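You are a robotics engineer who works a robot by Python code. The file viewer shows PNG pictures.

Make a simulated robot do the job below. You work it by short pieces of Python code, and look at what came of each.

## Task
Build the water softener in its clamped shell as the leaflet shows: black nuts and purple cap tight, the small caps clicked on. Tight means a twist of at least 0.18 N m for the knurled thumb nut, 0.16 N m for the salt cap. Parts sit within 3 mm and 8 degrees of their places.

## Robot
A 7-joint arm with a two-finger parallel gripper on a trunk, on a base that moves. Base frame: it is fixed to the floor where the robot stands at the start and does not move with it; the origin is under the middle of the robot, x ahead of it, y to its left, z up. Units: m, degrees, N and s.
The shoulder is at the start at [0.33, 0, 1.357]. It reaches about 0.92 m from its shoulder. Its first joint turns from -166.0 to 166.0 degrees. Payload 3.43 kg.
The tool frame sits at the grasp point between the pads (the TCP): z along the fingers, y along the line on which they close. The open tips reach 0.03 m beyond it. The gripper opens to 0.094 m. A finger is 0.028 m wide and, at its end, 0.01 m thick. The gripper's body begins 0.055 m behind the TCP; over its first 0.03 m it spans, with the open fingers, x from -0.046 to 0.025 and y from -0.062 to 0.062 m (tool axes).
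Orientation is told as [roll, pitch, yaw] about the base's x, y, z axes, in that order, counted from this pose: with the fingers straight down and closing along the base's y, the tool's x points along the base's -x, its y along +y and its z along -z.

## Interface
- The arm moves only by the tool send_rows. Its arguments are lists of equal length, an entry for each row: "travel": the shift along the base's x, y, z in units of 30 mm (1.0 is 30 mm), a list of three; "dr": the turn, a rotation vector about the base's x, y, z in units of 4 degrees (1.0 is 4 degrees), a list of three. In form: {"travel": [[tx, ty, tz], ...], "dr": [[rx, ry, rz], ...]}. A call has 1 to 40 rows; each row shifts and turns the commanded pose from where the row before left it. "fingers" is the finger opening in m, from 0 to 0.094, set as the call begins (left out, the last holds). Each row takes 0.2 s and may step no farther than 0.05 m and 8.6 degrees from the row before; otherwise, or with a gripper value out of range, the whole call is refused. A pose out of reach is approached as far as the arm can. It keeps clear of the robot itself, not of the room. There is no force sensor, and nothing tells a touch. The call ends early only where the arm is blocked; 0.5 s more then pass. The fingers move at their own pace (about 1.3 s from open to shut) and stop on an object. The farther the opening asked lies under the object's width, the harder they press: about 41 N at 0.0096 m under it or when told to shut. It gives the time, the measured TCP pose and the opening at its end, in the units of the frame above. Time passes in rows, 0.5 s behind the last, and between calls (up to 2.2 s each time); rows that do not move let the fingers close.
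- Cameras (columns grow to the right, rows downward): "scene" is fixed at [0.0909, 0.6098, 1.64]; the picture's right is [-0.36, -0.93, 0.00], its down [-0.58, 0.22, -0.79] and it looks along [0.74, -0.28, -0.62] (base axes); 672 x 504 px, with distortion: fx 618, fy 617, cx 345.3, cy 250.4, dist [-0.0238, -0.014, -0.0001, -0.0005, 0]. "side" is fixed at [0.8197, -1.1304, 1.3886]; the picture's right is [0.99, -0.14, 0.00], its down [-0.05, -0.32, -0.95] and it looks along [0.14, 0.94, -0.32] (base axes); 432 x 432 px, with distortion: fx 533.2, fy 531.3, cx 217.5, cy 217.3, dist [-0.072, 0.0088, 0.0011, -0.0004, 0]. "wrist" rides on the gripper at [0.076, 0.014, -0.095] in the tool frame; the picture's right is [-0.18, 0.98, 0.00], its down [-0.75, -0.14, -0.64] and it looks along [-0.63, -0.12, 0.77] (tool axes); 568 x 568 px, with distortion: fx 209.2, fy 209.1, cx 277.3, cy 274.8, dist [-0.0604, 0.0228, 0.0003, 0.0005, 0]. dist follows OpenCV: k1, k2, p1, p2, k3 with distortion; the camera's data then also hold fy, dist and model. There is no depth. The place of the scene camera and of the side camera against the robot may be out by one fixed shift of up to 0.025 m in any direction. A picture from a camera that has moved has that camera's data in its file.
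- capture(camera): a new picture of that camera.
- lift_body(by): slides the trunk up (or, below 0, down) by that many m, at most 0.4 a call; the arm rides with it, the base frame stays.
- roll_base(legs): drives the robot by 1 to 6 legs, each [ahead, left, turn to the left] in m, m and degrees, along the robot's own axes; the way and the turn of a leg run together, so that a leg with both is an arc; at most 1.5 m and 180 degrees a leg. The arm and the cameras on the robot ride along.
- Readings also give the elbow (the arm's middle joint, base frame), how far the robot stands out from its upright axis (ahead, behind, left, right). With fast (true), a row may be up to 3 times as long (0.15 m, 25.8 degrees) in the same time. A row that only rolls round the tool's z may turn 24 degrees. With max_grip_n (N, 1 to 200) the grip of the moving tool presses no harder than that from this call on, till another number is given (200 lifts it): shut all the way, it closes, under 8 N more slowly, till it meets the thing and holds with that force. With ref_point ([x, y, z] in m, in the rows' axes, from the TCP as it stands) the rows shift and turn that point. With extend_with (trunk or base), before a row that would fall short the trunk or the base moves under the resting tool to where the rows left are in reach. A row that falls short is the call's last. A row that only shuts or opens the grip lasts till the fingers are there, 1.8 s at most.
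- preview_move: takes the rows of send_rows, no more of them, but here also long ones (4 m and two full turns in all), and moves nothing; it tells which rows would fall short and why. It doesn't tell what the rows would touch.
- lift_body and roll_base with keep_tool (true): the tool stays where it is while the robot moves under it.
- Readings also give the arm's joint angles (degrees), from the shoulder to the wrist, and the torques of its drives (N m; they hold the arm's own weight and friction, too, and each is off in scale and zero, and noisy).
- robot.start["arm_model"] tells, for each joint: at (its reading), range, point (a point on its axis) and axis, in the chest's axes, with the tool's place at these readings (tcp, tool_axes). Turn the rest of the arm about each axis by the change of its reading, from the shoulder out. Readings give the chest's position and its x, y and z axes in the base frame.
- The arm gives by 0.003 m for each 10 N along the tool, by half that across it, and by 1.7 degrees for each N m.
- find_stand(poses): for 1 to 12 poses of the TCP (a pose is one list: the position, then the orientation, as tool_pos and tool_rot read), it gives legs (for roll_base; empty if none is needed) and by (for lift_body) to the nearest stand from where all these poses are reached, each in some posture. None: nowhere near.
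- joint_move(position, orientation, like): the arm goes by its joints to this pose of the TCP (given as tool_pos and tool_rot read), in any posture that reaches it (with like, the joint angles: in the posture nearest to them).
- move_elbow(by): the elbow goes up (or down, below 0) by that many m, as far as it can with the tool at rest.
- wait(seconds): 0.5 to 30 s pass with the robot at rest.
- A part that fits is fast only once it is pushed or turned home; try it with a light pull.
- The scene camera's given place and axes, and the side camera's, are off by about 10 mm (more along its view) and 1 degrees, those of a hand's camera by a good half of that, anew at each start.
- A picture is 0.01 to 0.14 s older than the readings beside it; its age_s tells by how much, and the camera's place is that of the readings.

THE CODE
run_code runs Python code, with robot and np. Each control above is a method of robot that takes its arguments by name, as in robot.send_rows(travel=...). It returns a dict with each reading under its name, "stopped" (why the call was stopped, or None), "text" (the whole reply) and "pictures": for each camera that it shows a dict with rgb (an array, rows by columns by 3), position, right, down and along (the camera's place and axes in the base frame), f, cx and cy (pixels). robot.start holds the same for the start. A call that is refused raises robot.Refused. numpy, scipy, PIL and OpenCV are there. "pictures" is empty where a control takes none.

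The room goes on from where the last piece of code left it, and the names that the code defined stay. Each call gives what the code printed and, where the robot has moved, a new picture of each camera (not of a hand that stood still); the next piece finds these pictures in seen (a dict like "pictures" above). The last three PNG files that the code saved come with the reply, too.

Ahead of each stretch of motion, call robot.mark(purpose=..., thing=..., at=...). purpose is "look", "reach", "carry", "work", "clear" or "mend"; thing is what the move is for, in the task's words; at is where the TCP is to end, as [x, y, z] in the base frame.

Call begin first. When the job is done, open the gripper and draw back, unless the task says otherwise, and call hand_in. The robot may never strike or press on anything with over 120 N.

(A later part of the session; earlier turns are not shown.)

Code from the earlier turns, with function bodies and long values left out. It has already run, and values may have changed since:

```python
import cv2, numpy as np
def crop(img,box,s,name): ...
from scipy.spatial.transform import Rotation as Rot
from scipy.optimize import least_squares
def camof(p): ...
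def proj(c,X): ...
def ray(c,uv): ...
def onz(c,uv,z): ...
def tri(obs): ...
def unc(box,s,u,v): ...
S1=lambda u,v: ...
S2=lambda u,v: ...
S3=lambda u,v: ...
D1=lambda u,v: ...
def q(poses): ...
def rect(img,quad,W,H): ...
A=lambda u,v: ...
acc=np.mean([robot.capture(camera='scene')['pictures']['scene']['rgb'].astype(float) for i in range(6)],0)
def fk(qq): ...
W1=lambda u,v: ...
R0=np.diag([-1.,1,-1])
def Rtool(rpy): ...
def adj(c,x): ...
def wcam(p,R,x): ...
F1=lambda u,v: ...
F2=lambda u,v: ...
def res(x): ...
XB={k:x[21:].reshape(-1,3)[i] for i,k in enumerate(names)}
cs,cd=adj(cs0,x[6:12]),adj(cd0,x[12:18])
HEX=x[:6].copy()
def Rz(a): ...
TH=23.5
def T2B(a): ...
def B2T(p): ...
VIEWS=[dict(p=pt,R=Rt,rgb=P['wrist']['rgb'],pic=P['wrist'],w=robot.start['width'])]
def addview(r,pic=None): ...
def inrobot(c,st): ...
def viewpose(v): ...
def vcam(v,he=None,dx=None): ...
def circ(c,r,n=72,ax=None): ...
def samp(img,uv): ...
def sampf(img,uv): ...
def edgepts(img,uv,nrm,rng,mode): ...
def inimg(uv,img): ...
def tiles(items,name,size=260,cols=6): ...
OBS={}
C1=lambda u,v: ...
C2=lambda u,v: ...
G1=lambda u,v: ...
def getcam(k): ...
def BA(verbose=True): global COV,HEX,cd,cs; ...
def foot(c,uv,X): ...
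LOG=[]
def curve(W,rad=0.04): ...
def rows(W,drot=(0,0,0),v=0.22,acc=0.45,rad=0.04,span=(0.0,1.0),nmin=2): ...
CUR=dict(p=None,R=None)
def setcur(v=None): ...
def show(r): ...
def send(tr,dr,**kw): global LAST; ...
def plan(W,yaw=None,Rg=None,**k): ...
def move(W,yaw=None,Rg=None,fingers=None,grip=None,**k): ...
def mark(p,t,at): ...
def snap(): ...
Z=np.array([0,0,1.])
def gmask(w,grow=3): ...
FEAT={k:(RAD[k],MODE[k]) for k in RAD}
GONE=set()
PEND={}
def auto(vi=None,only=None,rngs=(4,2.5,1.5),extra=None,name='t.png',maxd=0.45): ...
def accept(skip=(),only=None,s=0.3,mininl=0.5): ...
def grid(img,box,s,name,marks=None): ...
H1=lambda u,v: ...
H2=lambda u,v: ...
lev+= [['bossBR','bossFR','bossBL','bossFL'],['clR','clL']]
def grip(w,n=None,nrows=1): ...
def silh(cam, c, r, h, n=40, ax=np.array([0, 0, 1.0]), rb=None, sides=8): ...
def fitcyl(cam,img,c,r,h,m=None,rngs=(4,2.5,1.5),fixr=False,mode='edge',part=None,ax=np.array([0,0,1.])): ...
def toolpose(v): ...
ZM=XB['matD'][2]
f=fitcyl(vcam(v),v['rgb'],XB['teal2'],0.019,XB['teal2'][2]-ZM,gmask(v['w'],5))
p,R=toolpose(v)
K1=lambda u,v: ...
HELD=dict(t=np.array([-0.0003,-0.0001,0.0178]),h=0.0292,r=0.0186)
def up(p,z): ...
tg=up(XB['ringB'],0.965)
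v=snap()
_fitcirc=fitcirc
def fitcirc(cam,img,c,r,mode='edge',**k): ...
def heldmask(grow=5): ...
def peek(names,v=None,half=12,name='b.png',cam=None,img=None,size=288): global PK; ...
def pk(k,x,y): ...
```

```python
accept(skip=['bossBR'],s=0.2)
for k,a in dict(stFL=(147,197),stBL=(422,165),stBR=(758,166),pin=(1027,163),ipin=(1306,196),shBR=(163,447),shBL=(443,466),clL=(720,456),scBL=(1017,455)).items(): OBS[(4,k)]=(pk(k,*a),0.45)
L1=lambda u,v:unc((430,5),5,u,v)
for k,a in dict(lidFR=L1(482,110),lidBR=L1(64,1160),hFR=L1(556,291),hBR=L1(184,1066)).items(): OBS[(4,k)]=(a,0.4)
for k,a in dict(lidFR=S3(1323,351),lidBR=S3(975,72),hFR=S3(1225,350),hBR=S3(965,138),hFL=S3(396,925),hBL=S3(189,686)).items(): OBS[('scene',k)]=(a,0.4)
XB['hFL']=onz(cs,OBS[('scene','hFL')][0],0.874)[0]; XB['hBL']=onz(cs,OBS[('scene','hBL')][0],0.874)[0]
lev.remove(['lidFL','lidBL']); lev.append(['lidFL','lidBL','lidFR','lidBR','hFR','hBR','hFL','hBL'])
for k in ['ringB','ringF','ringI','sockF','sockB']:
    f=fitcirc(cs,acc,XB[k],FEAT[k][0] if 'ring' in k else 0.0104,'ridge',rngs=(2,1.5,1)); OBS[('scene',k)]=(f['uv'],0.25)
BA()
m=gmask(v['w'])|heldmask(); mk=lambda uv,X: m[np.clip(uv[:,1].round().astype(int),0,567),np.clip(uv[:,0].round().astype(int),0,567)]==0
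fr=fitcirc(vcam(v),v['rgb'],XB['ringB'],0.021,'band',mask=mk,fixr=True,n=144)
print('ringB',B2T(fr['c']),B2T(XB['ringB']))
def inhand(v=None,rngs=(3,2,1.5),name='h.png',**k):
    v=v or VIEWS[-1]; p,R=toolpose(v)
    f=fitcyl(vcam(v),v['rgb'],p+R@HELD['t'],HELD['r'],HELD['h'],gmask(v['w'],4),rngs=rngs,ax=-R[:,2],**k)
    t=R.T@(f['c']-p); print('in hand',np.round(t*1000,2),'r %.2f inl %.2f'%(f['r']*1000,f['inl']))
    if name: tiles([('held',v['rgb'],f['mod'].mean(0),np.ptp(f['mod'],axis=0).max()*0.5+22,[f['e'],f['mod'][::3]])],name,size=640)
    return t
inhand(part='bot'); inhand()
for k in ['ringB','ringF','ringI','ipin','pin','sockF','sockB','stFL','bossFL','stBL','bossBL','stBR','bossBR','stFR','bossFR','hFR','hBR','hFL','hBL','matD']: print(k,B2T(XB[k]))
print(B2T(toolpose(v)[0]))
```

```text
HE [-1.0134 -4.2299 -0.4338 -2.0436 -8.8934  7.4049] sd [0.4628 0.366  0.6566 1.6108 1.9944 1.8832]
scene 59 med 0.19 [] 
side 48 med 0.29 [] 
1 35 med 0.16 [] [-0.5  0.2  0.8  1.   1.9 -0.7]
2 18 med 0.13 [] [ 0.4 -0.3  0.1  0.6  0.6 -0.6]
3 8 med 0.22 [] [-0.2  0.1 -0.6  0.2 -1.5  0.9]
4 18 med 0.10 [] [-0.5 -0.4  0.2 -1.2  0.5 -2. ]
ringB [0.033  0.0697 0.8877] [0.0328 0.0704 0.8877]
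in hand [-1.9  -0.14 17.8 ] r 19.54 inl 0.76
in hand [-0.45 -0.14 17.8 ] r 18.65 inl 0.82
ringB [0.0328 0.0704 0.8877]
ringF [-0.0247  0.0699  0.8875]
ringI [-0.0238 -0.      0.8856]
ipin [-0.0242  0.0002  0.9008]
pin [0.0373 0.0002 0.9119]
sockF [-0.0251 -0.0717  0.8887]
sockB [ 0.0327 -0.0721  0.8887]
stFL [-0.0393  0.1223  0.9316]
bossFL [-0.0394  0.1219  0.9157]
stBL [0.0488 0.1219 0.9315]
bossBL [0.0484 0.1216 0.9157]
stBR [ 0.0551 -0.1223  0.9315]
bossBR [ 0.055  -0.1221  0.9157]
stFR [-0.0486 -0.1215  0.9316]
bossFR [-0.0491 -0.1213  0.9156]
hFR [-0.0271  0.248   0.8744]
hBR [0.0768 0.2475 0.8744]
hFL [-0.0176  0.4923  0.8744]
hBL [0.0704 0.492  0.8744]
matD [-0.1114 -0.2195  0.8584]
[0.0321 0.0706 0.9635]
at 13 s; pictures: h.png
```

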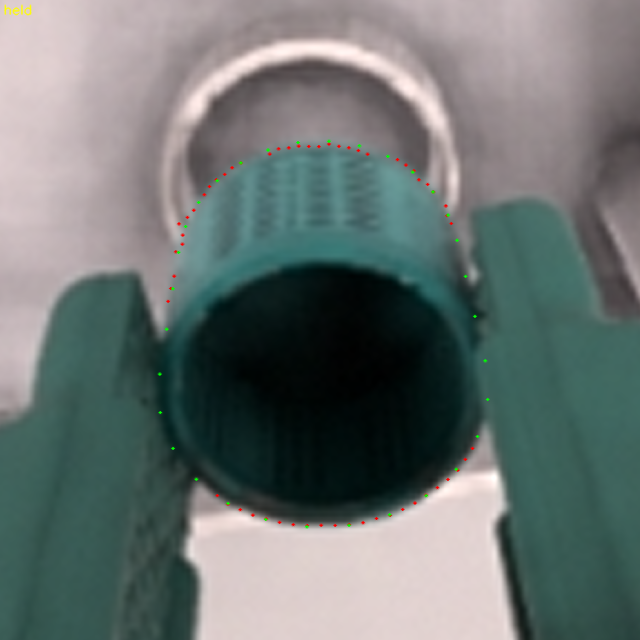

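```python
OBS[(4,'ringB')]=(fr['uv'],0.3); BA(0)
for z in [0.872,0.873,0.874,0.875]:
    f=_fitcirc(vcam(v),v['rgb'],up(XB['ringI'],z),0.0222,'down',rngs=(2,1.5),fixr=True,mask=lambda uv,X:(X-XB['ringI'])@Rz(TH)[:,1]<-0.008)
    print(z,None if f is None else (f['c']-XB['ringI'])@Rz(TH))
HELD.update(t=np.array([-0.0002,-0.0001,0.0178]),r=0.019)
def tcp_for(xy,zbot,R=None):
    R=CUR['R'] if R is None else R
    return up(xy,zbot)-R@(HELD['t']+Z*HELD['h'])
def quick(only=None,**k):
    v=snap(); auto(extra=heldmask(),only=only,**k); accept(s=0.25,mininl=0.7,skip=['bossBR','bossFR','bossBL','bossFL']); BA(0)
    p,R=toolpose(v); print('true-cmd T mm',np.round((p-v['cmd'][0])@Rz(TH)*1000,2),'dx',np.round(v['dx']*1000,1),'rot',np.round(Rot.from_matrix(R@R0).as_euler('xyz',degrees=True),2)); return v
def off(name,v=None):
    p,R=toolpose(v or VIEWS[-1]); b=p+R@(HELD['t']+Z*HELD['h']); print('part bottom - %s mm'%name,np.round((b-XB[name])@Rz(TH)*1000,2))
setcur(); off('ringB')
Rg=Rtool([0,0,TH]); tg=tcp_for(XB['ringB'],XB['ringB'][2]+0.003,Rg)
move([tg],Rg=Rg,v=0.08,acc=0.2); v=quick(); off('ringB'); inhand()
```

```text
0.872 [ 0.0002 -0.0011 -0.0135]
0.873 [ 0.     -0.0005 -0.0125]
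0.874 [-0.      0.     -0.0115]
0.875 [-0.0001  0.0006 -0.0105]
part bottom - ringB mm [-0.8   0.76 29.  ]
t 13.6 T [0.0329 0.0695 0.9388] rot [0.1, 0.0, 23.3] w 0.0373 q [-85.7, 76.4, 113.1, 105.2, -69.8, -72.1, -25.5] tq [0.18, 12.17, -13.09, 2.19, -1.05, 0.01, -0.16] stop None
   read-cmd mm [ 0.2 -0.4  1.3]
view 5 cam-cmd mm [0.3 0.3 2.5] rot [ 0.05  0.07 23.44]
sockF r8.6 d[ 0.3 -0.6] i1.00; sockB r8.5 d[ 0.7 -0.6] i1.00; ringI r23.8 d[ 0.4 -0.2] i1.00; ringF r21.8 d[0.5 0.3] i0.88; bossBR r7.4 d[ 1.2 -0.7] i0.86; bossBL r7.0 d[0.5 0.8] i0.49; bossFL r7.1 d[0.3 0.6] i0.76; 
true-cmd T mm [ 0.15 -0.05  1.99] dx [-0.1 -0.2 -0.5  0.6 -0.   0.5] rot [ 0.08  0.05 23.47]
part bottom - ringB mm [-0.09 -0.07  4.84]
in hand [-0.39 -0.13 17.8 ] r 18.69 inl 0.77
at 14 s; pictures: scene, wrist, side, t.png, h.png
```

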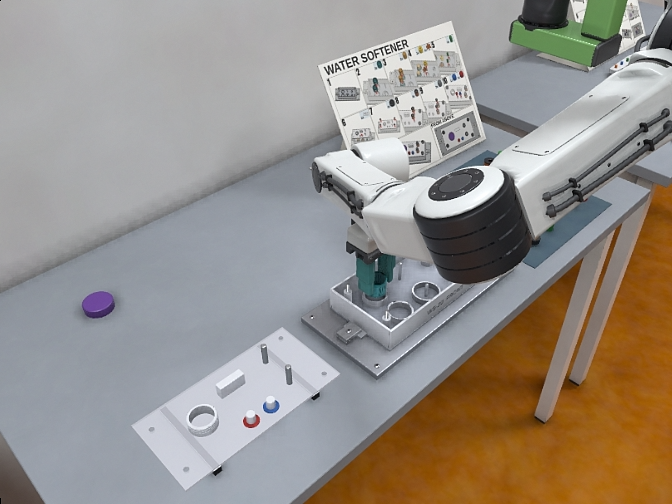

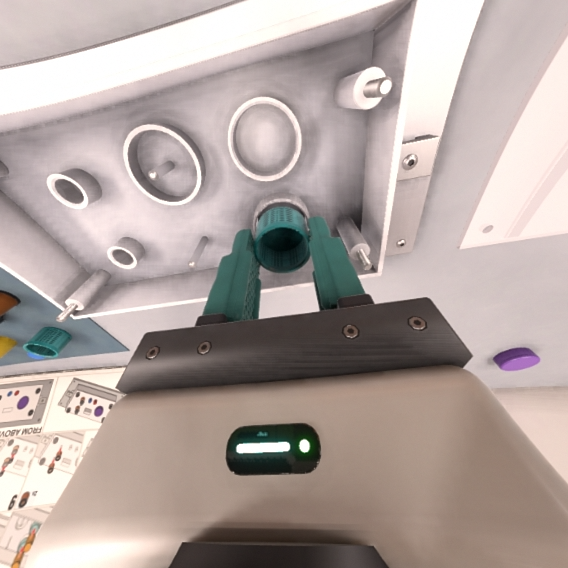

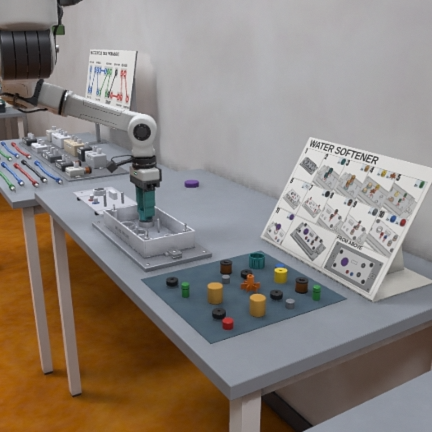

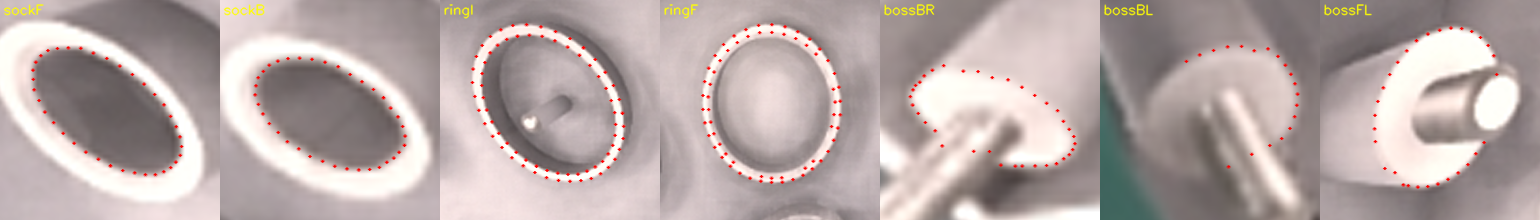

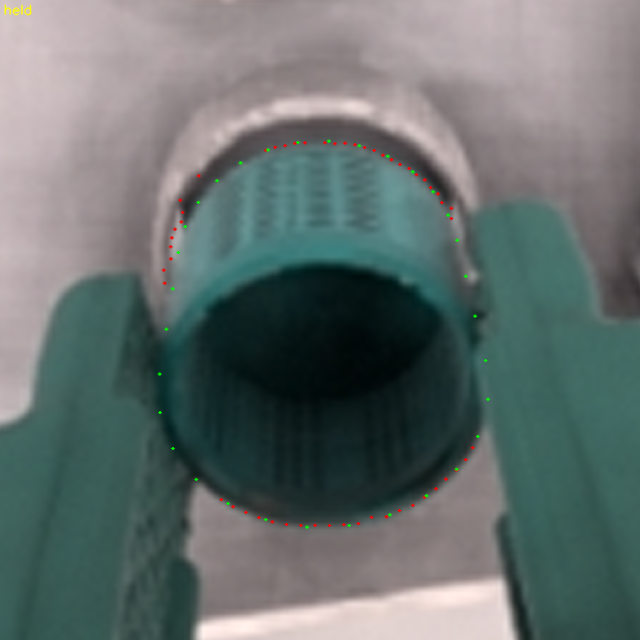

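```python
def fitcirc(cam,img,c,r,mode='edge',**k):
    if mode!='band': return _fitcirc(cam,img,c,r,mode,**k)
    hw=0.0014
    f=_fitcirc(cam,img,c,r+hw,'down',**{**k,'fixr':True})
    if f is None: return None
    k['rngs']=(1.5,1.2)
    a=_fitcirc(cam,img,f['c'],r-hw,'up',**k); b=_fitcirc(cam,img,f['c'],r+hw,'down',**k)
    if a is None or b is None: return f
    c=(a['c']+b['c'])/2
    return dict(c=c,r=(a['r']+b['r'])/2,uv=proj(cam,c)[0],inl=(a['inl']+b['inl'])/2,e=np.vstack([a['e'],b['e']]),rr=(a['r'],b['r']))
for k in ['bossBR','bossFR','bossBL','bossFL']: FEAT[k]=(.0071,'edge')
auto(extra=heldmask()); accept(s=0.25,mininl=0.7); BA(0)
ZF=0.874
setcur(); tg=tcp_for(XB['ringB'],ZF)
move([tg],v=0.04,acc=0.15); v=quick(); off('ringB'); inhand()
```

```text
teal1 r15.5 d[-0.6  1.7] i0.93; sockF r8.5 d[ 0. -0.] i1.00; sockB r8.5 d[0. 0.] i1.00; ringI r23.7 d[-0. -0.] i1.00; ringF r21.0 d[-0.1  0.1] i1.00; bossBR r7.3 d[0.3 0.4] i0.88; bossFL r7.1 d[-0.2  0.1] i0.76; 
t 14.9 T [0.0349 0.0715 0.9216] rot [0.1, -0.2, 23.3] w 0.0373 q [-85.4, 74.7, 114.2, 103.1, -68.4, -71.0, -24.7] tq [0.35, 11.85, -12.79, 2.08, -0.9, 0.07, -0.05] stop None
   read-cmd mm [1.  2.1 0.6]
view 6 cam-cmd mm [1.3 0.2 1.6] rot [ 0.03 -0.   23.45]
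teal1 r15.7 d[ 2.2 -3.4] i0.92; sockF r8.6 d[ 0.5 -1.9] i1.00; sockB r8.5 d[ 1.  -1.9] i1.00; ringI r23.9 d[ 0.5 -1.4] i1.00; ringF r21.2 d[ 0.5 -0.8] i1.00; bossBR r7.3 d[ 1.4 -2.5] i0.85; bossBL r7.3 d[ 1.  -0.3] i0.46; bossFL r7.1 d[ 0.4 -0.3] i0.82; 
true-cmd T mm [0.98 0.17 0.92] dx [-0.4  0.3 -0.7  0.7 -0.3 -0.4] rot [ 0.06 -0.04 23.42]
part bottom - ringB mm [  0.93   0.38 -13.03]
in hand [-0.85 -0.32 17.8 ] r 18.41 inl 0.66
at 15 s; pictures: scene, wrist, side, t.png, h.png
```

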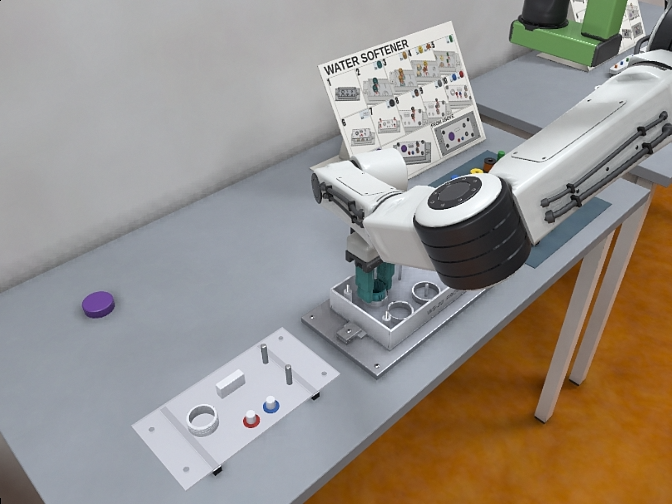

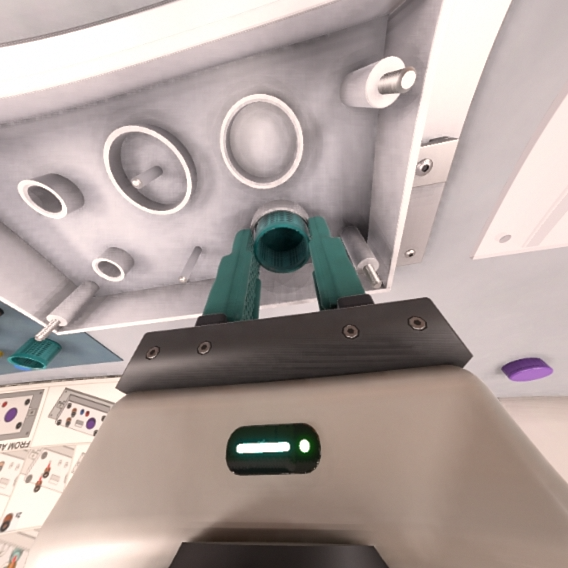

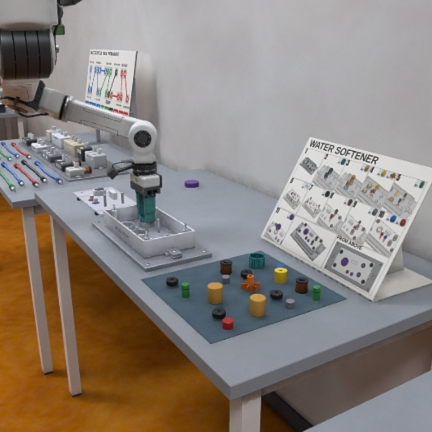

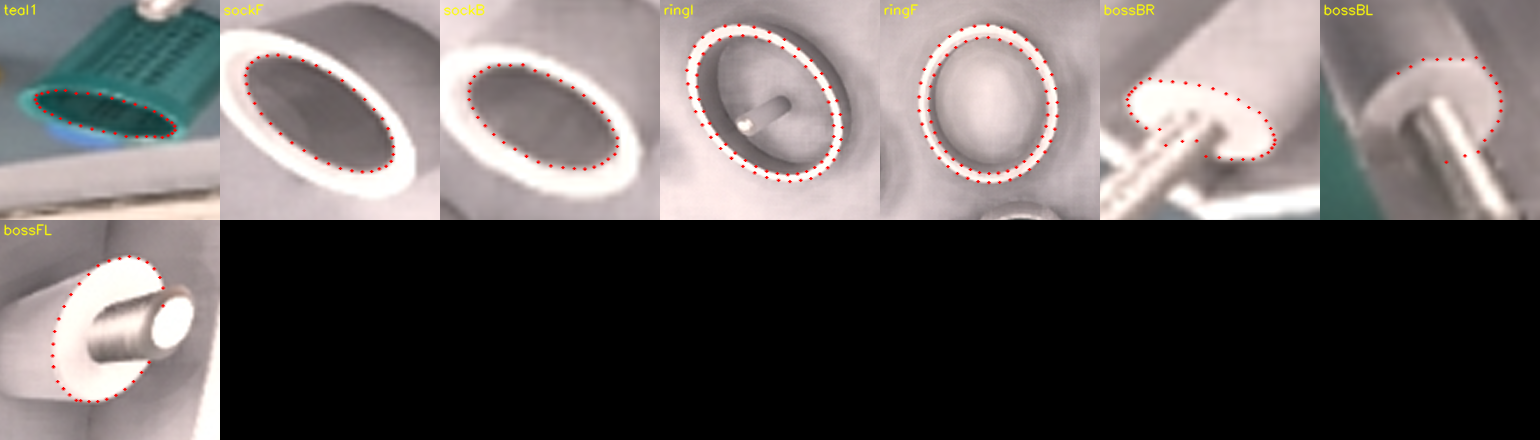

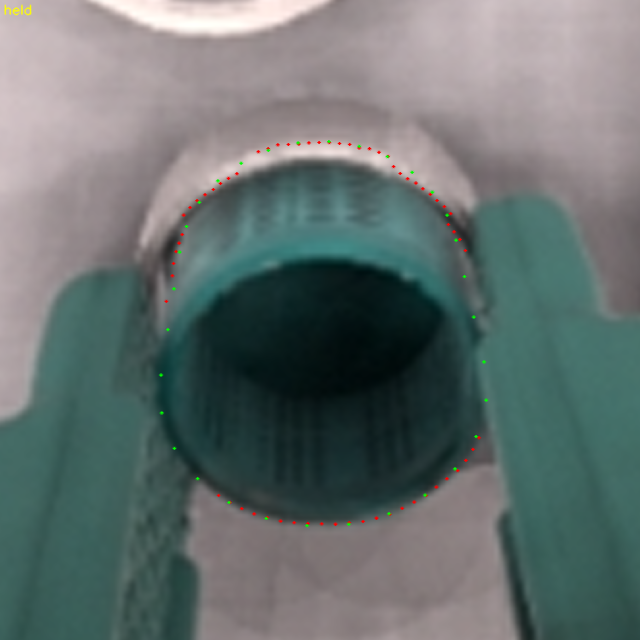

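```python
a=VIEWS[-1]
print(a['pic']['position'],seen['wrist']['position'],a['pic']['age_s'])
v=quick(); off('ringB')
print(toolpose(v)[0]-toolpose(a)[0], v['pic']['position'])
for L in LOG:
    r=L['r']; p,R,_=fk(np.array(r['joint angles'])); Rc=np.array(r['chest axes']).T
    print(r['clock'],r['chest position'],r['robot x, y, heading'],r['trunk travel left (down, up)'],np.round((np.array(r['chest position'])+Rc@p-r['tool_pos'])*1000,1))
```

```text
[0.7412 0.2594 1.0184] [0.7412 0.2594 1.0184] 0.029
view 7 cam-cmd mm [1.3 0.2 1.6] rot [ 0.03 -0.   23.45]
teal1 r15.7 d[ 1.6 -2.6] i0.94; sockF r8.5 d[ 0.4 -1.4] i1.00; sockB r8.4 d[ 0.7 -1.4] i1.00; ringI r23.8 d[ 0.4 -1. ] i0.95; ringF r21.1 d[ 0.4 -0.6] i1.00; bossBR r7.4 d[ 1. -2.] i0.74; bossBL r7.4 d[ 0.8 -0.3] i0.46; bossFL r7.1 d[ 0.2 -0.2] i0.78; 
true-cmd T mm [1.03 0.08 1.06] dx [-0.3  0.2 -0.5  0.6 -0.3 -0.3] rot [ 0.05 -0.03 23.43]
part bottom - ringB mm [  0.93   0.4  -13.03]
[-0.  0. -0.] [0.7412 0.2594 1.0184]
5.0 [0.5931, -0.0327, 1.3605] [0.2891, -0.1637, 23.3] [-0.552, 0.058] [ 0.1  1.1 -2. ]
6.9 [0.5924, -0.0337, 1.3591] [0.2891, -0.1637, 23.3] [-0.552, 0.058] [-1.2 -0.6 -1.2]
9.4 [0.5924, -0.0337, 1.3591] [0.2891, -0.1637, 23.3] [-0.552, 0.058] [ 0.3 -0.3 -1.8]
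12.6 [0.5924, -0.0331, 1.3607] [0.2891, -0.1637, 23.3] [-0.552, 0.058] [-1.   1.  -1.9]
13.6 [0.5918, -0.0337, 1.3597] [0.2891, -0.1637, 23.3] [-0.552, 0.058] [-0.4 -0.6 -0.6]
14.9 [0.5918, -0.0337, 1.3597] [0.2891, -0.1637, 23.3] [-0.552, 0.058] [-1.  -1.9 -1.5]
at 15 s; pictures: t.png
```

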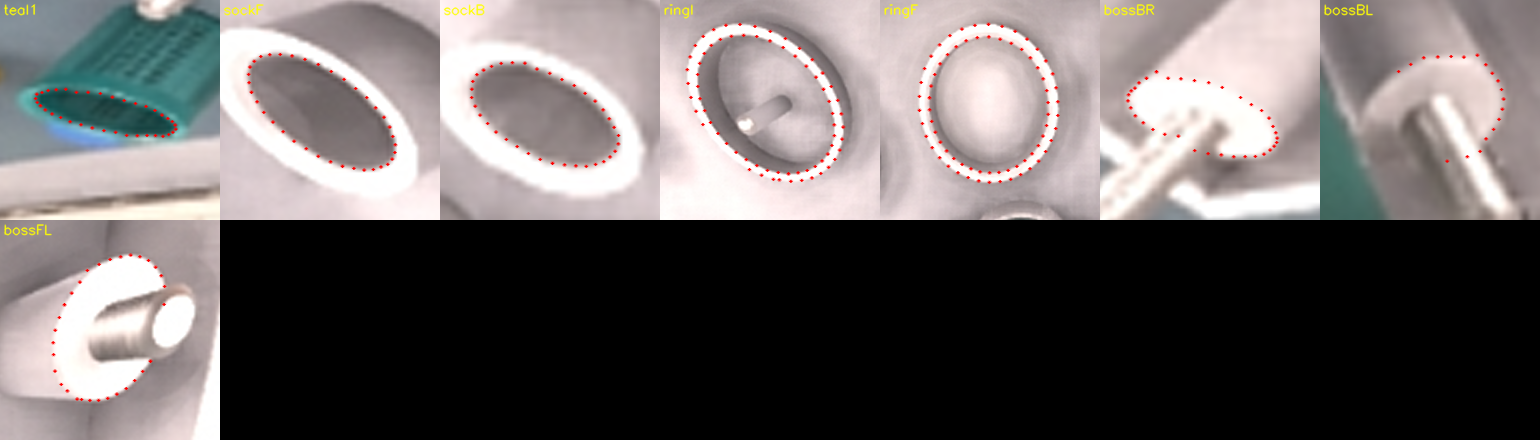

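```python
for k in [k for k in OBS if k[0]==7 or (k[1]=='teal1' and k[0] in (5,6))]: del OBS[k]
VIEWS.pop(); BA(0); setcur()
def fetch(name,thing,depth,opening,zc=0.99,yaw=TH,n=15,rel=None,relthing=None,xy=None):
    global HELD
    if rel is not None:
        mark('clear',relthing,up(CUR['p'],zc)); grip(rel); HELD=None
    g=up(XB[name] if xy is None else xy,XB[name][2]+0.03-depth)
    mark('reach',thing,g)
    move([up(CUR['p'],zc),up(g,zc),g],yaw=yaw,fingers=opening,rad=[0.035,0.045],span=(0.2,0.8))
    v=snap(); return v
v=fetch('teal1','teal basket',0.011,0.050,rel=0.050,relthing='teal basket')
auto(); accept(skip=['gr1','gr2','red','blue','teal1','bossBR','bossFR'],mininl=0.8); BA(0)
p,R=toolpose(v); print(R.T@(XB['teal1']-p))
f=fitcyl(vcam(v),v['rgb'],XB['teal1'],0.019,XB['teal1'][2]-XB['matD'][2],gmask(v['w'],5)); print(R.T@(f['c']-p),f['r'])
```

```text
t 15.6 T [0.035  0.0717 0.9211] rot [0.1, -0.1, 23.3] w 0.0501 q [-85.4, 74.7, 114.2, 103.0, -68.4, -71.0, -24.7] tq [-0.27, 11.99, -12.99, 2.55, -1.15, -0.08, -0.03] stop None
   read-cmd mm [ 0.3  1.7 -0.9]
t 18.9 T [ 0.1504 -0.2984  0.9056] rot [-0.1, 0.0, 23.5] w 0.0501 q [-27.2, 64.5, 99.5, 82.4, -65.4, -78.0, -60.0] tq [0.06, 13.61, -13.07, 3.0, -1.1, 0.05, -0.06] stop None
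   read-cmd mm [-0.4 -1.8 -1.3]
view 7 cam-cmd mm [-0.5 -1.1 -1.3] rot [-0.07 -0.11 23.54]
teal1 r16.2 d[-0.3  0.4] i0.85; yel r14.2 d[1. 0.] i1.00; imp r3.5 d[0.5 0.5] i1.00; gr2 r8.0 d[0.5 0. ] i0.88; coil1 r6.3 d[0.3 0.1] i1.00; coil2 r4.8 d[0.1 1.2] i1.00; nut3 r3.1 d[ 0.2 -0.1] i1.00; nut4 r3.1 d[0.1 0.4] i0.96; grey1 r8.1 d[ 0.3 -0.2] i0.57; 
[-0.0011  0.0011  0.0179]
[-0.0021  0.0013  0.0179] 0.018719609280573424
at 19 s; pictures: scene, wrist, side, t.png
```

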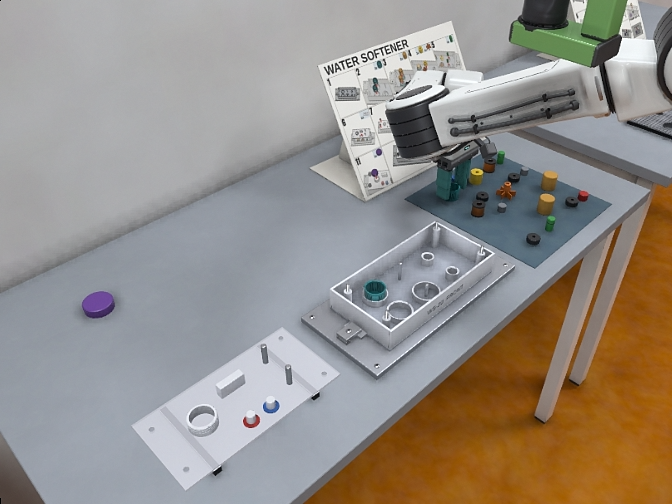

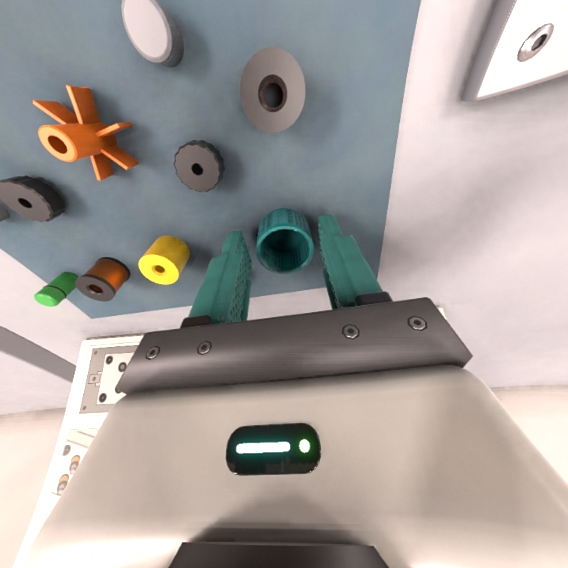

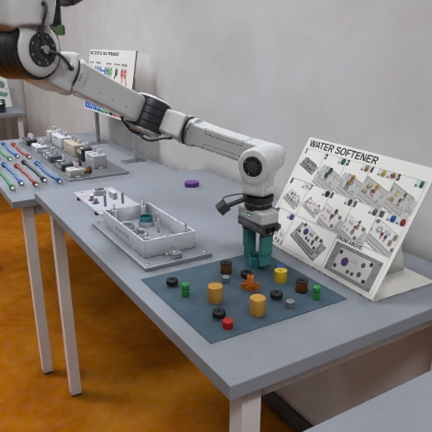

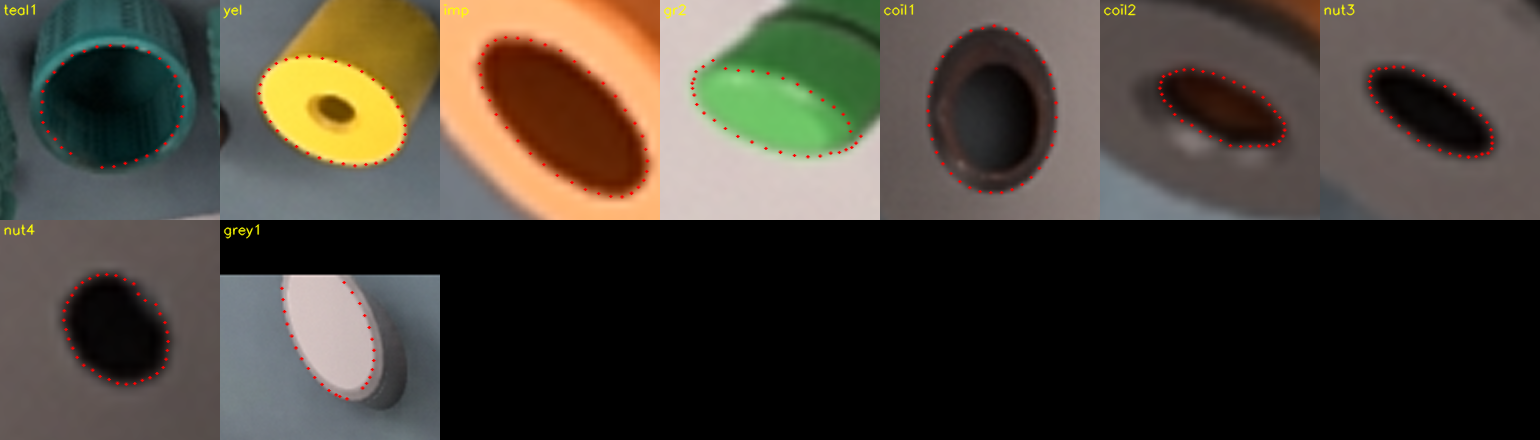

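```python
for k in [k for k in OBS if k[1] in('coil1','coil2') and k[0] in (2,7)]: del OBS[k]
FEAT['coil1']=FEAT['coil2']=(.0135,'edge')
BA(0); setcur()
def take(name,r,n=15,h=None,t=None):
    global HELD
    p,R=toolpose(VIEWS[-1]); t=R.T@(XB[name]-p) if t is None else np.array(t); t[1]=-0.0001
    HELD=dict(t=t,r=r,h=XB[name][2]-XB['matD'][2] if h is None else h); GONE.add(name); grip(0.0,n); print(HELD)
def carry(thing,xy,zbot,zend,zc,yaw=TH,rad=(0.05,0.035)):
    Rg=Rtool([0,0,yaw]); tg=tcp_for(xy,zbot,Rg); zc=zc+HELD['t'][2]+HELD['h']
    mark('carry',thing,tcp_for(xy,zend,Rg))
    move([up(CUR['p'],zc),up(tg,zc),tg],Rg=Rg,rad=list(rad),span=(0.15,0.8))
take('teal1',0.019); HELD['t'][0]=-0.0018
carry('teal basket',XB['ringF'],XB['ringF'][2]+0.006,ZF,0.965)
FEAT.pop('ringB')
v=quick(); t=inhand(); off('ringF')
```

```text
t 20.6 T [ 0.1511 -0.2974  0.9053] rot [-0.1, 0.0, 23.5] w 0.0378 q [-27.3, 64.5, 99.4, 82.3, -65.4, -78.1, -59.8] tq [0.76, 13.04, -14.01, 2.35, -1.22, 0.09, -0.02] stop None
   read-cmd mm [ 0.3  0.8 -0.3]
{'t': array([-0.0011, -0.0001,  0.0176]), 'r': 0.019, 'h': np.float64(0.029322903177374404)}
t 24.2 T [-0.0258  0.0733  0.9409] rot [-0.1, 0.1, 23.5] w 0.0378 q [-94.7, 77.3, 116.5, 113.9, -66.7, -71.9, -26.0] tq [-0.48, 10.97, -11.24, 2.41, -1.0, 0.05, -0.09] stop None
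   read-cmd mm [-0.9  3.1  0.2]
view 8 cam-cmd mm [-0.8  1.8 -0.4] rot [-0.08 -0.09 23.36]
coil1 r13.8 d[-1.2  0.8] i0.69; sockF r8.4 d[-0.4  0.4] i1.00; sockB r8.4 d[-0.5  0.1] i1.00; ringI r23.6 d[-0.   0.1] i0.81; bossBR r7.4 d[-1.2  0.5] i0.82; bossFR r7.2 d[0.4 1. ] i0.89; bossFL r7.0 d[ 0.2 -0.2] i0.79; 
true-cmd T mm [-0.02  1.96 -0.31] dx [-0.   0.   0.1 -0.6 -0.1  1.3] rot [-0.11 -0.08 23.43]
code18:5: RuntimeWarning: invalid value encountered in arccos
  d=cam['C']-c; d=d-ax*(d@ax); D=np.linalg.norm(d); e1=d/D; e2=np.cross(ax,e1); al=np.arccos(min(0.999,r/D))
in hand [-1.59 -0.01 17.62] r 18.63 inl 0.74
part bottom - ringF mm [0.04 1.86 5.7 ]
at 24 s; pictures: scene, wrist, side, t.png, h.png
```

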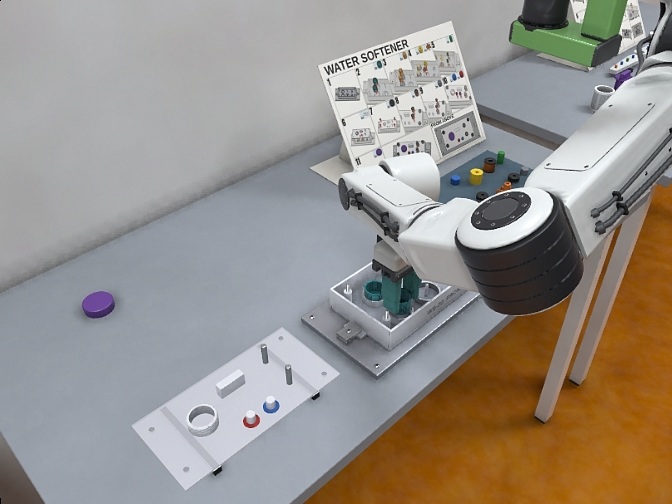

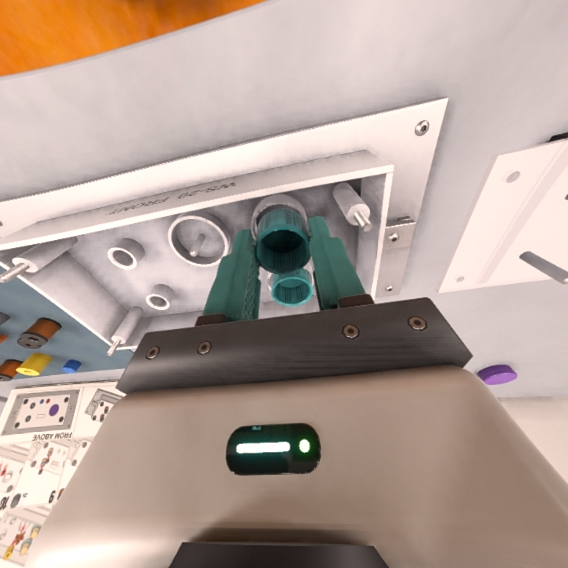

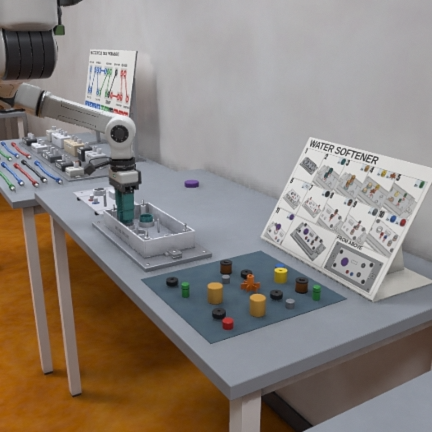

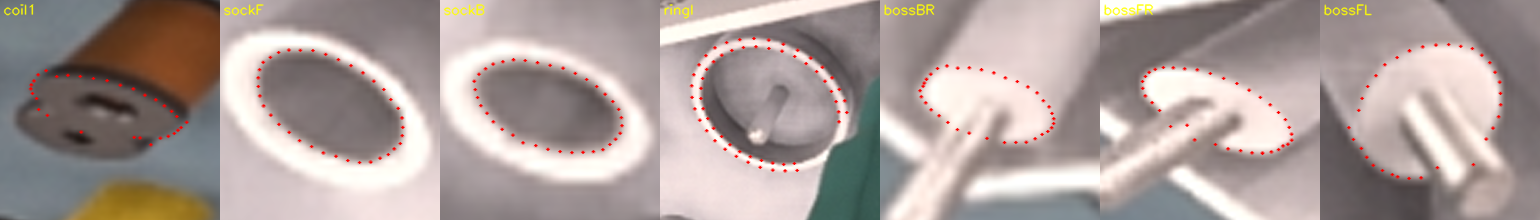

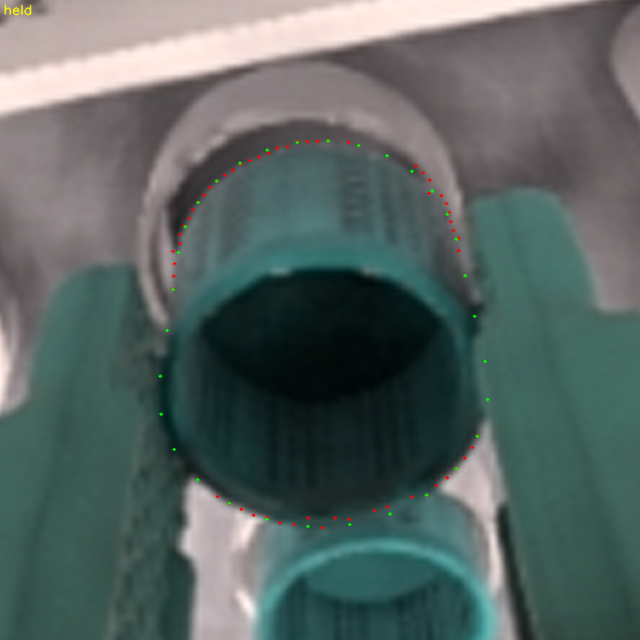

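```python
def resid(xy,v=None):
    p,R=toolpose(v or VIEWS[-1]); b=p+R@(HELD['t']+Z*HELD['h']); return b-np.asarray(xy)
def nudge(xy,zbot,**k):
    setcur(); tg=tcp_for(xy,zbot); move([tg],v=0.04,acc=0.15); v=quick(**k); e=resid(xy); print('resid T mm',np.round(e@Rz(TH)*1000,2),'zbot %.4f'%(e[2]+xy[2])); return e
SHELLF=['sockF','sockB','ringI','ringF','bossBR','bossFR','bossBL','bossFL']
def quick(only=None,skip=(),**k):
    v=snap(); auto(extra=heldmask(),only=only,**k); accept(s=0.25,mininl=0.7,skip=skip); BA(0)
    p,R=toolpose(v); print('true-cmd T mm',np.round((p-v['cmd'][0])@Rz(TH)*1000,2),'dx',np.round(v['dx']*1000,1),'rot',np.round(Rot.from_matrix(R@R0).as_euler('xyz',degrees=True),2)); return v
accept(only=['bossBR','bossFR','bossFL'],s=0.3); BA(0)
HELD['t'][:2]=[-0.0014,0.0]
e=nudge(XB['ringF'],XB['ringF'][2]+0.002,only=SHELLF)
if np.linalg.norm(e[:2])<0.0007:
    e=nudge(XB['ringF'],ZF,only=SHELLF)
inhand()
```

```text
t 24.8 T [-0.0254  0.0703  0.9371] rot [-0.1, 0.0, 23.5] w 0.0378 q [-94.4, 76.8, 116.8, 113.9, -66.1, -71.9, -26.5] tq [0.75, 10.86, -11.63, 3.02, -1.11, -0.02, -0.05] stop None
   read-cmd mm [0.2 0.4 0.4]
view 9 cam-cmd mm [ 0.1 -0.8 -1.2] rot [-0.01 -0.05 23.48]
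sockF r8.2 d[-1.1  2. ] i1.00; sockB r8.0 d[-1.7  2. ] i1.00; ringI r23.4 d[-0.9  1. ] i0.69; bossBR r7.4 d[-2.6  3.4] i0.75; bossFR r7.2 d[-0.7  2.9] i0.89; bossFL r7.0 d[-0.9 -0.2] i0.85; 
true-cmd T mm [ 0.01 -0.94 -0.12] dx [ 0.2 -0.   1.1 -1.2 -1.5 -0.6] rot [-0.11 -0.1  23.45]
resid T mm [ 0.01 -0.92  1.88] zbot 0.8896
in hand [-0.66  0.78 17.62] r 19.84 inl 0.75
at 25 s; pictures: scene, wrist, side, t.png, h.png
```

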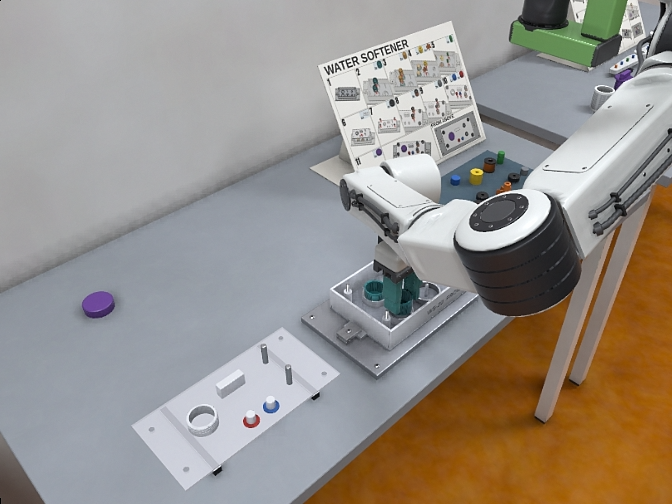

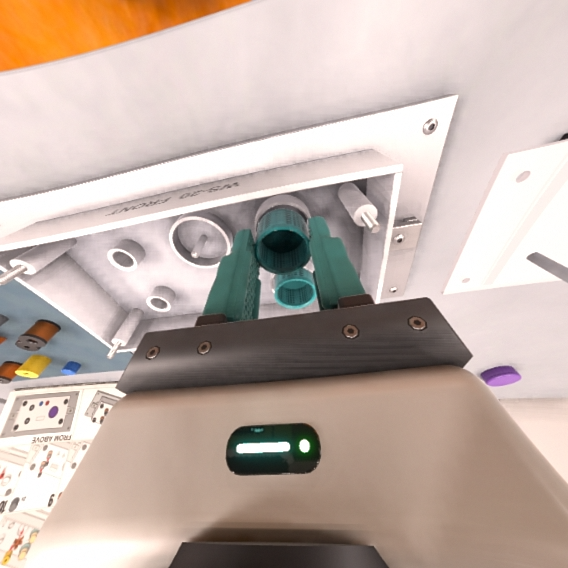

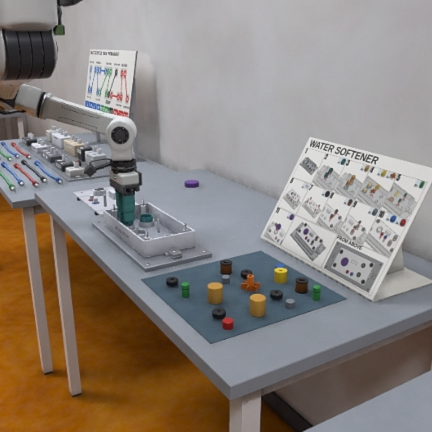

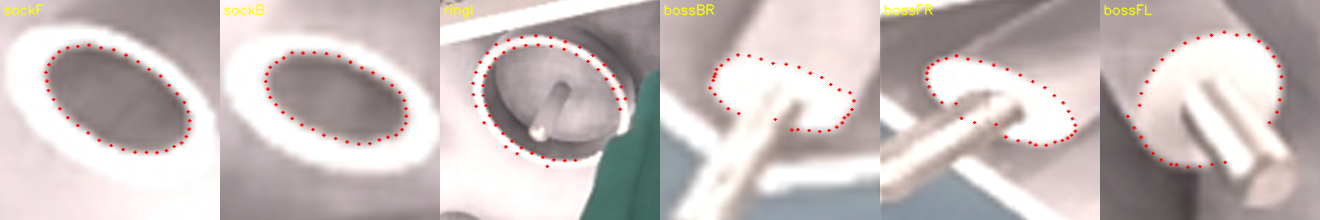

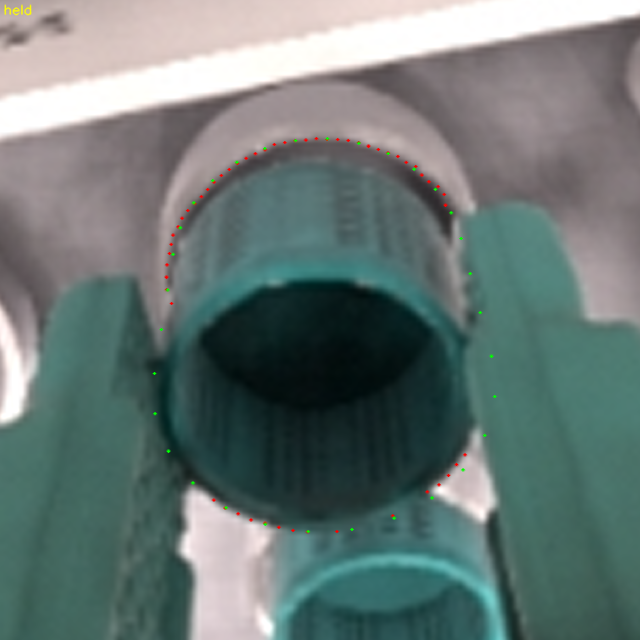

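```python
def rows(W,drot=(0,0,0),v=0.22,acc=0.45,rad=0.04,span=(0.0,1.0),nmin=2,tail=0.0,vt=0.03,head=0.0,vh=0.04):
    Cv=curve(W,rad); s=np.r_[0,np.cumsum(np.linalg.norm(np.diff(Cv,axis=0),axis=1))]; L=max(s[-1],1e-6)
    drot=np.asarray(drot,float)
    ss=np.linspace(0,L,2001); sm=(ss[1:]+ss[:-1])/2
    vv=np.minimum(v,np.sqrt(2*acc*np.minimum(sm,L-sm)))
    if tail: vv=np.minimum(vv,np.sqrt(vt**2+2*acc*0.7*np.maximum(0,L-tail-sm))); vv=np.minimum(vv,np.sqrt(2*0.08*(L-sm)))
    if head: vv=np.minimum(vv,np.sqrt(vh**2+2*acc*np.maximum(0,sm-head)))
    tt=np.r_[0,np.cumsum(np.diff(ss)/vv)]; T=tt[-1]
    n=max(nmin,int(np.ceil(T/0.2)))
    while True:
        t=np.linspace(0,1,n+1); u=np.interp(t*T,tt,ss)
        Pp=np.stack([np.interp(u,s,Cv[:,k]) for k in range(3)],1)
        w=np.clip((t-span[0])/(span[1]-span[0]),0,1); w=0.5*w+0.5*(w*w*(3-2*w))
        tr=np.diff(Pp,axis=0); dr=np.diff(w)[:,None]*drot
        if np.linalg.norm(tr,axis=1).max()<0.049 and np.linalg.norm(dr,axis=1).max()<8.4: break
        n+=1
    return (tr/0.03).tolist(),(dr/4).tolist()
def blend(g=0.7,v=None):
    p,R=toolpose(v or VIEWS[-1]); CUR['p']=CUR['p']+g*(p-CUR['p'])
    CUR['R']=Rot.from_rotvec(0.3*g*Rot.from_matrix(R@CUR['R'].T).as_rotvec()).as_matrix()@CUR['R']
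def insert(xy,zend,zmouth=None,g=0.8,v=0.03,**k):
    blend(g); b=CUR['p']+CUR['R']@(HELD['t']+Z*HELD['h'])
    zm=b[2]-0.4*(b[2]-zmouth) if zmouth is not None else b[2]-0.001
    move([tcp_for(xy,zm),tcp_for(xy,zend)],v=v,acc=0.03 if b[2]-zm<0.002 else 0.06,rad=0.001,tail=0.001)
    v=quick(**k); e=resid(xy); print('resid T mm',np.round(e@Rz(TH)*1000,2),'zbot %.4f'%(e[2]+xy[2])); return e
e=insert(XB['ringF'],ZF,XB['ringF'][2],g=0.9,only=SHELLF); inhand()
```

```text
t 26.5 T [-0.0259  0.0709  0.9217] rot [-0.1, 0.0, 23.5] w 0.0378 q [-94.3, 75.5, 117.9, 112.1, -64.9, -70.9, -25.8] tq [0.83, 10.99, -11.96, 2.71, -1.04, 0.05, -0.07] stop None
   read-cmd mm [-0.4  0.8  0.8]
view 10 cam-cmd mm [0.7 0.9 1.4] rot [-0.08 -0.06 23.56]
sockF r8.3 d[ 0.9 -0.3] i1.00; sockB r8.2 d[ 1.2 -0.3] i1.00; ringI r23.7 d[ 1.  -0.1] i0.73; bossBR r7.6 d[ 1.  -0.2] i0.81; bossFL r7.1 d[0.8 0.2] i0.85; 
true-cmd T mm [0.51 0.43 1.06] dx [-0.4 -0.3 -0.3 -0.1 -0.2 -0.6] rot [-0.09 -0.07 23.53]
resid T mm [  0.48   0.45 -12.48] zbot 0.8751
in hand [-2.31 -0.09 17.62] r 18.10 inl 0.68
at 27 s; pictures: scene, wrist, side, t.png, h.png
```

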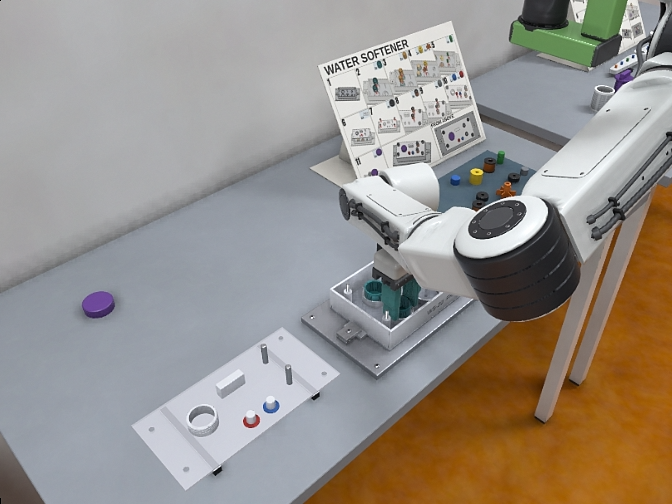

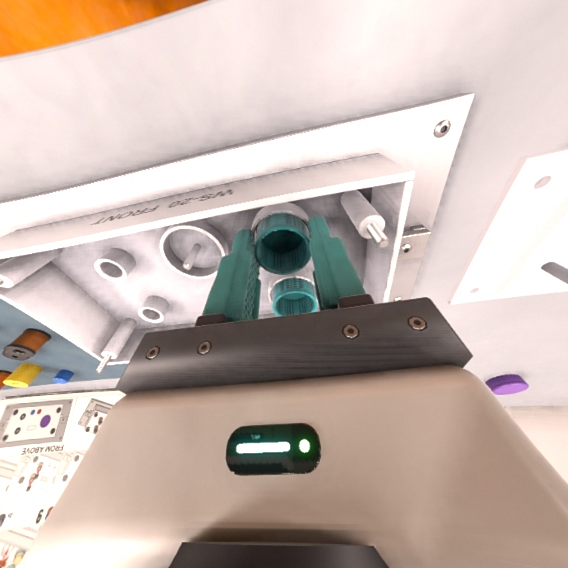

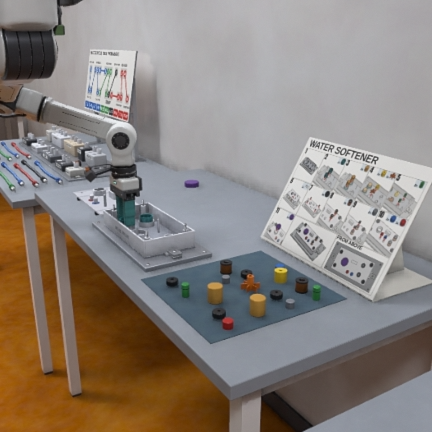

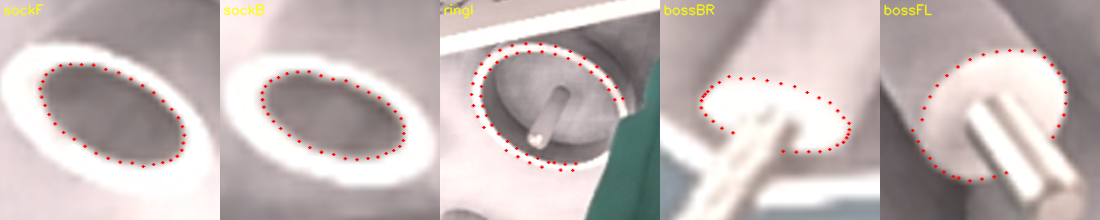

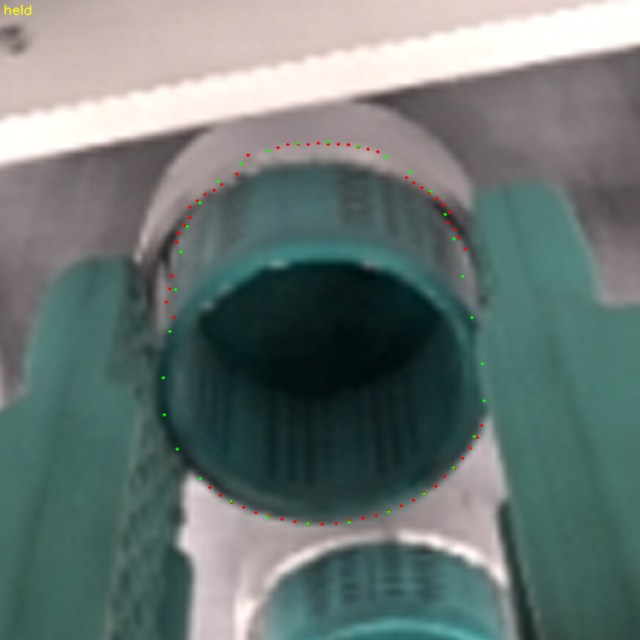

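```python
ZF=0.8748
def fetch(name,thing,depth,opening,zc=0.99,yaw=TH,rel=None,relthing=None,xy=None,hover=0.0):
    global HELD
    if rel is not None:
        mark('clear',relthing,up(CUR['p'],zc)); grip(rel); HELD=None
    g=up(XB[name] if xy is None else xy,XB[name][2]+0.03-depth)
    mark('reach',thing,g)
    move([up(CUR['p'],zc),up(g,zc),g+Z*hover],yaw=yaw,fingers=opening,rad=[0.035,0.045],span=(0.2,0.7),tail=0.006)
    v=snap(); return v
MATF=['amb1','amb2','yel','imp','nut1','nut2','nut3','nut4','grey1','grey2','coil1','coil2']
def atpart(name,r,skip=()):
    v=VIEWS[-1]; auto(only=MATF); accept(skip=skip,mininl=0.8); BA(0)
    p,R=toolpose(v); print('true-cmd T mm',np.round((p-v['cmd'][0])@Rz(TH)*1000,2),'dx',np.round(v['dx']*1000,1))
    print('map in tool',np.round(R.T@(XB[name]-p)*1000,2))
    f=fitcyl(vcam(v),v['rgb'],XB[name],r,XB[name][2]-XB['matD'][2],gmask(v['w'],5)); print('outline in tool',np.round(R.T@(f['c']-p)*1000,2),'r %.2f inl %.2f'%(f['r']*1000,f['inl']))
    tiles([(name,v['rgb'],f['mod'].mean(0),np.ptp(f['mod'],axis=0).max()*0.5+22,[f['e'],f['mod'][::3]])],'h.png',size=560)
FEAT.pop('ringF')
v=fetch('amb1','amber cartridge',0.008,0.044,rel=0.048,relthing='teal basket'); atpart('amb1',0.0158)
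```

```text
t 27.3 T [-0.0258  0.071   0.9214] rot [-0.1, 0.0, 23.5] w 0.0475 q [-94.3, 75.4, 117.9, 112.0, -64.9, -70.9, -25.8] tq [0.24, 10.99, -12.6, 2.71, -1.06, 0.02, -0.09] stop None
   read-cmd mm [-0.3  0.9  0.5]
t 32.0 T [-0.0245 -0.3966  0.917 ] rot [0.1, 0.2, 23.4] w 0.0436 q [-18.9, 52.3, 97.1, 104.0, -52.0, -93.1, -86.6] tq [-0.54, 9.84, -12.16, 4.56, -1.24, -0.05, -0.01] stop None
   read-cmd mm [-1.2 -0.5  0.2]
view 11 cam-cmd mm [-0.8 -0.8  1.2] rot [ 0.08  0.11 23.62]
amb1 r15.2 d[ 0.1 -0.4] i0.69; nut1 r3.2 d[-0.4  1.3] i1.00; nut2 r3.1 d[-0.2 -0.2] i1.00; 
true-cmd T mm [-0.64 -0.65  0.49] dx [ 0.5 -0.1 -0.7 -0.3 -0.8 -0.5]
map in tool [-0.57  0.71 22.33]
outline in tool [-0.98  0.15 22.33] r 15.07 inl 0.77
at 32 s; pictures: scene, wrist, side, t.png, h.png
```

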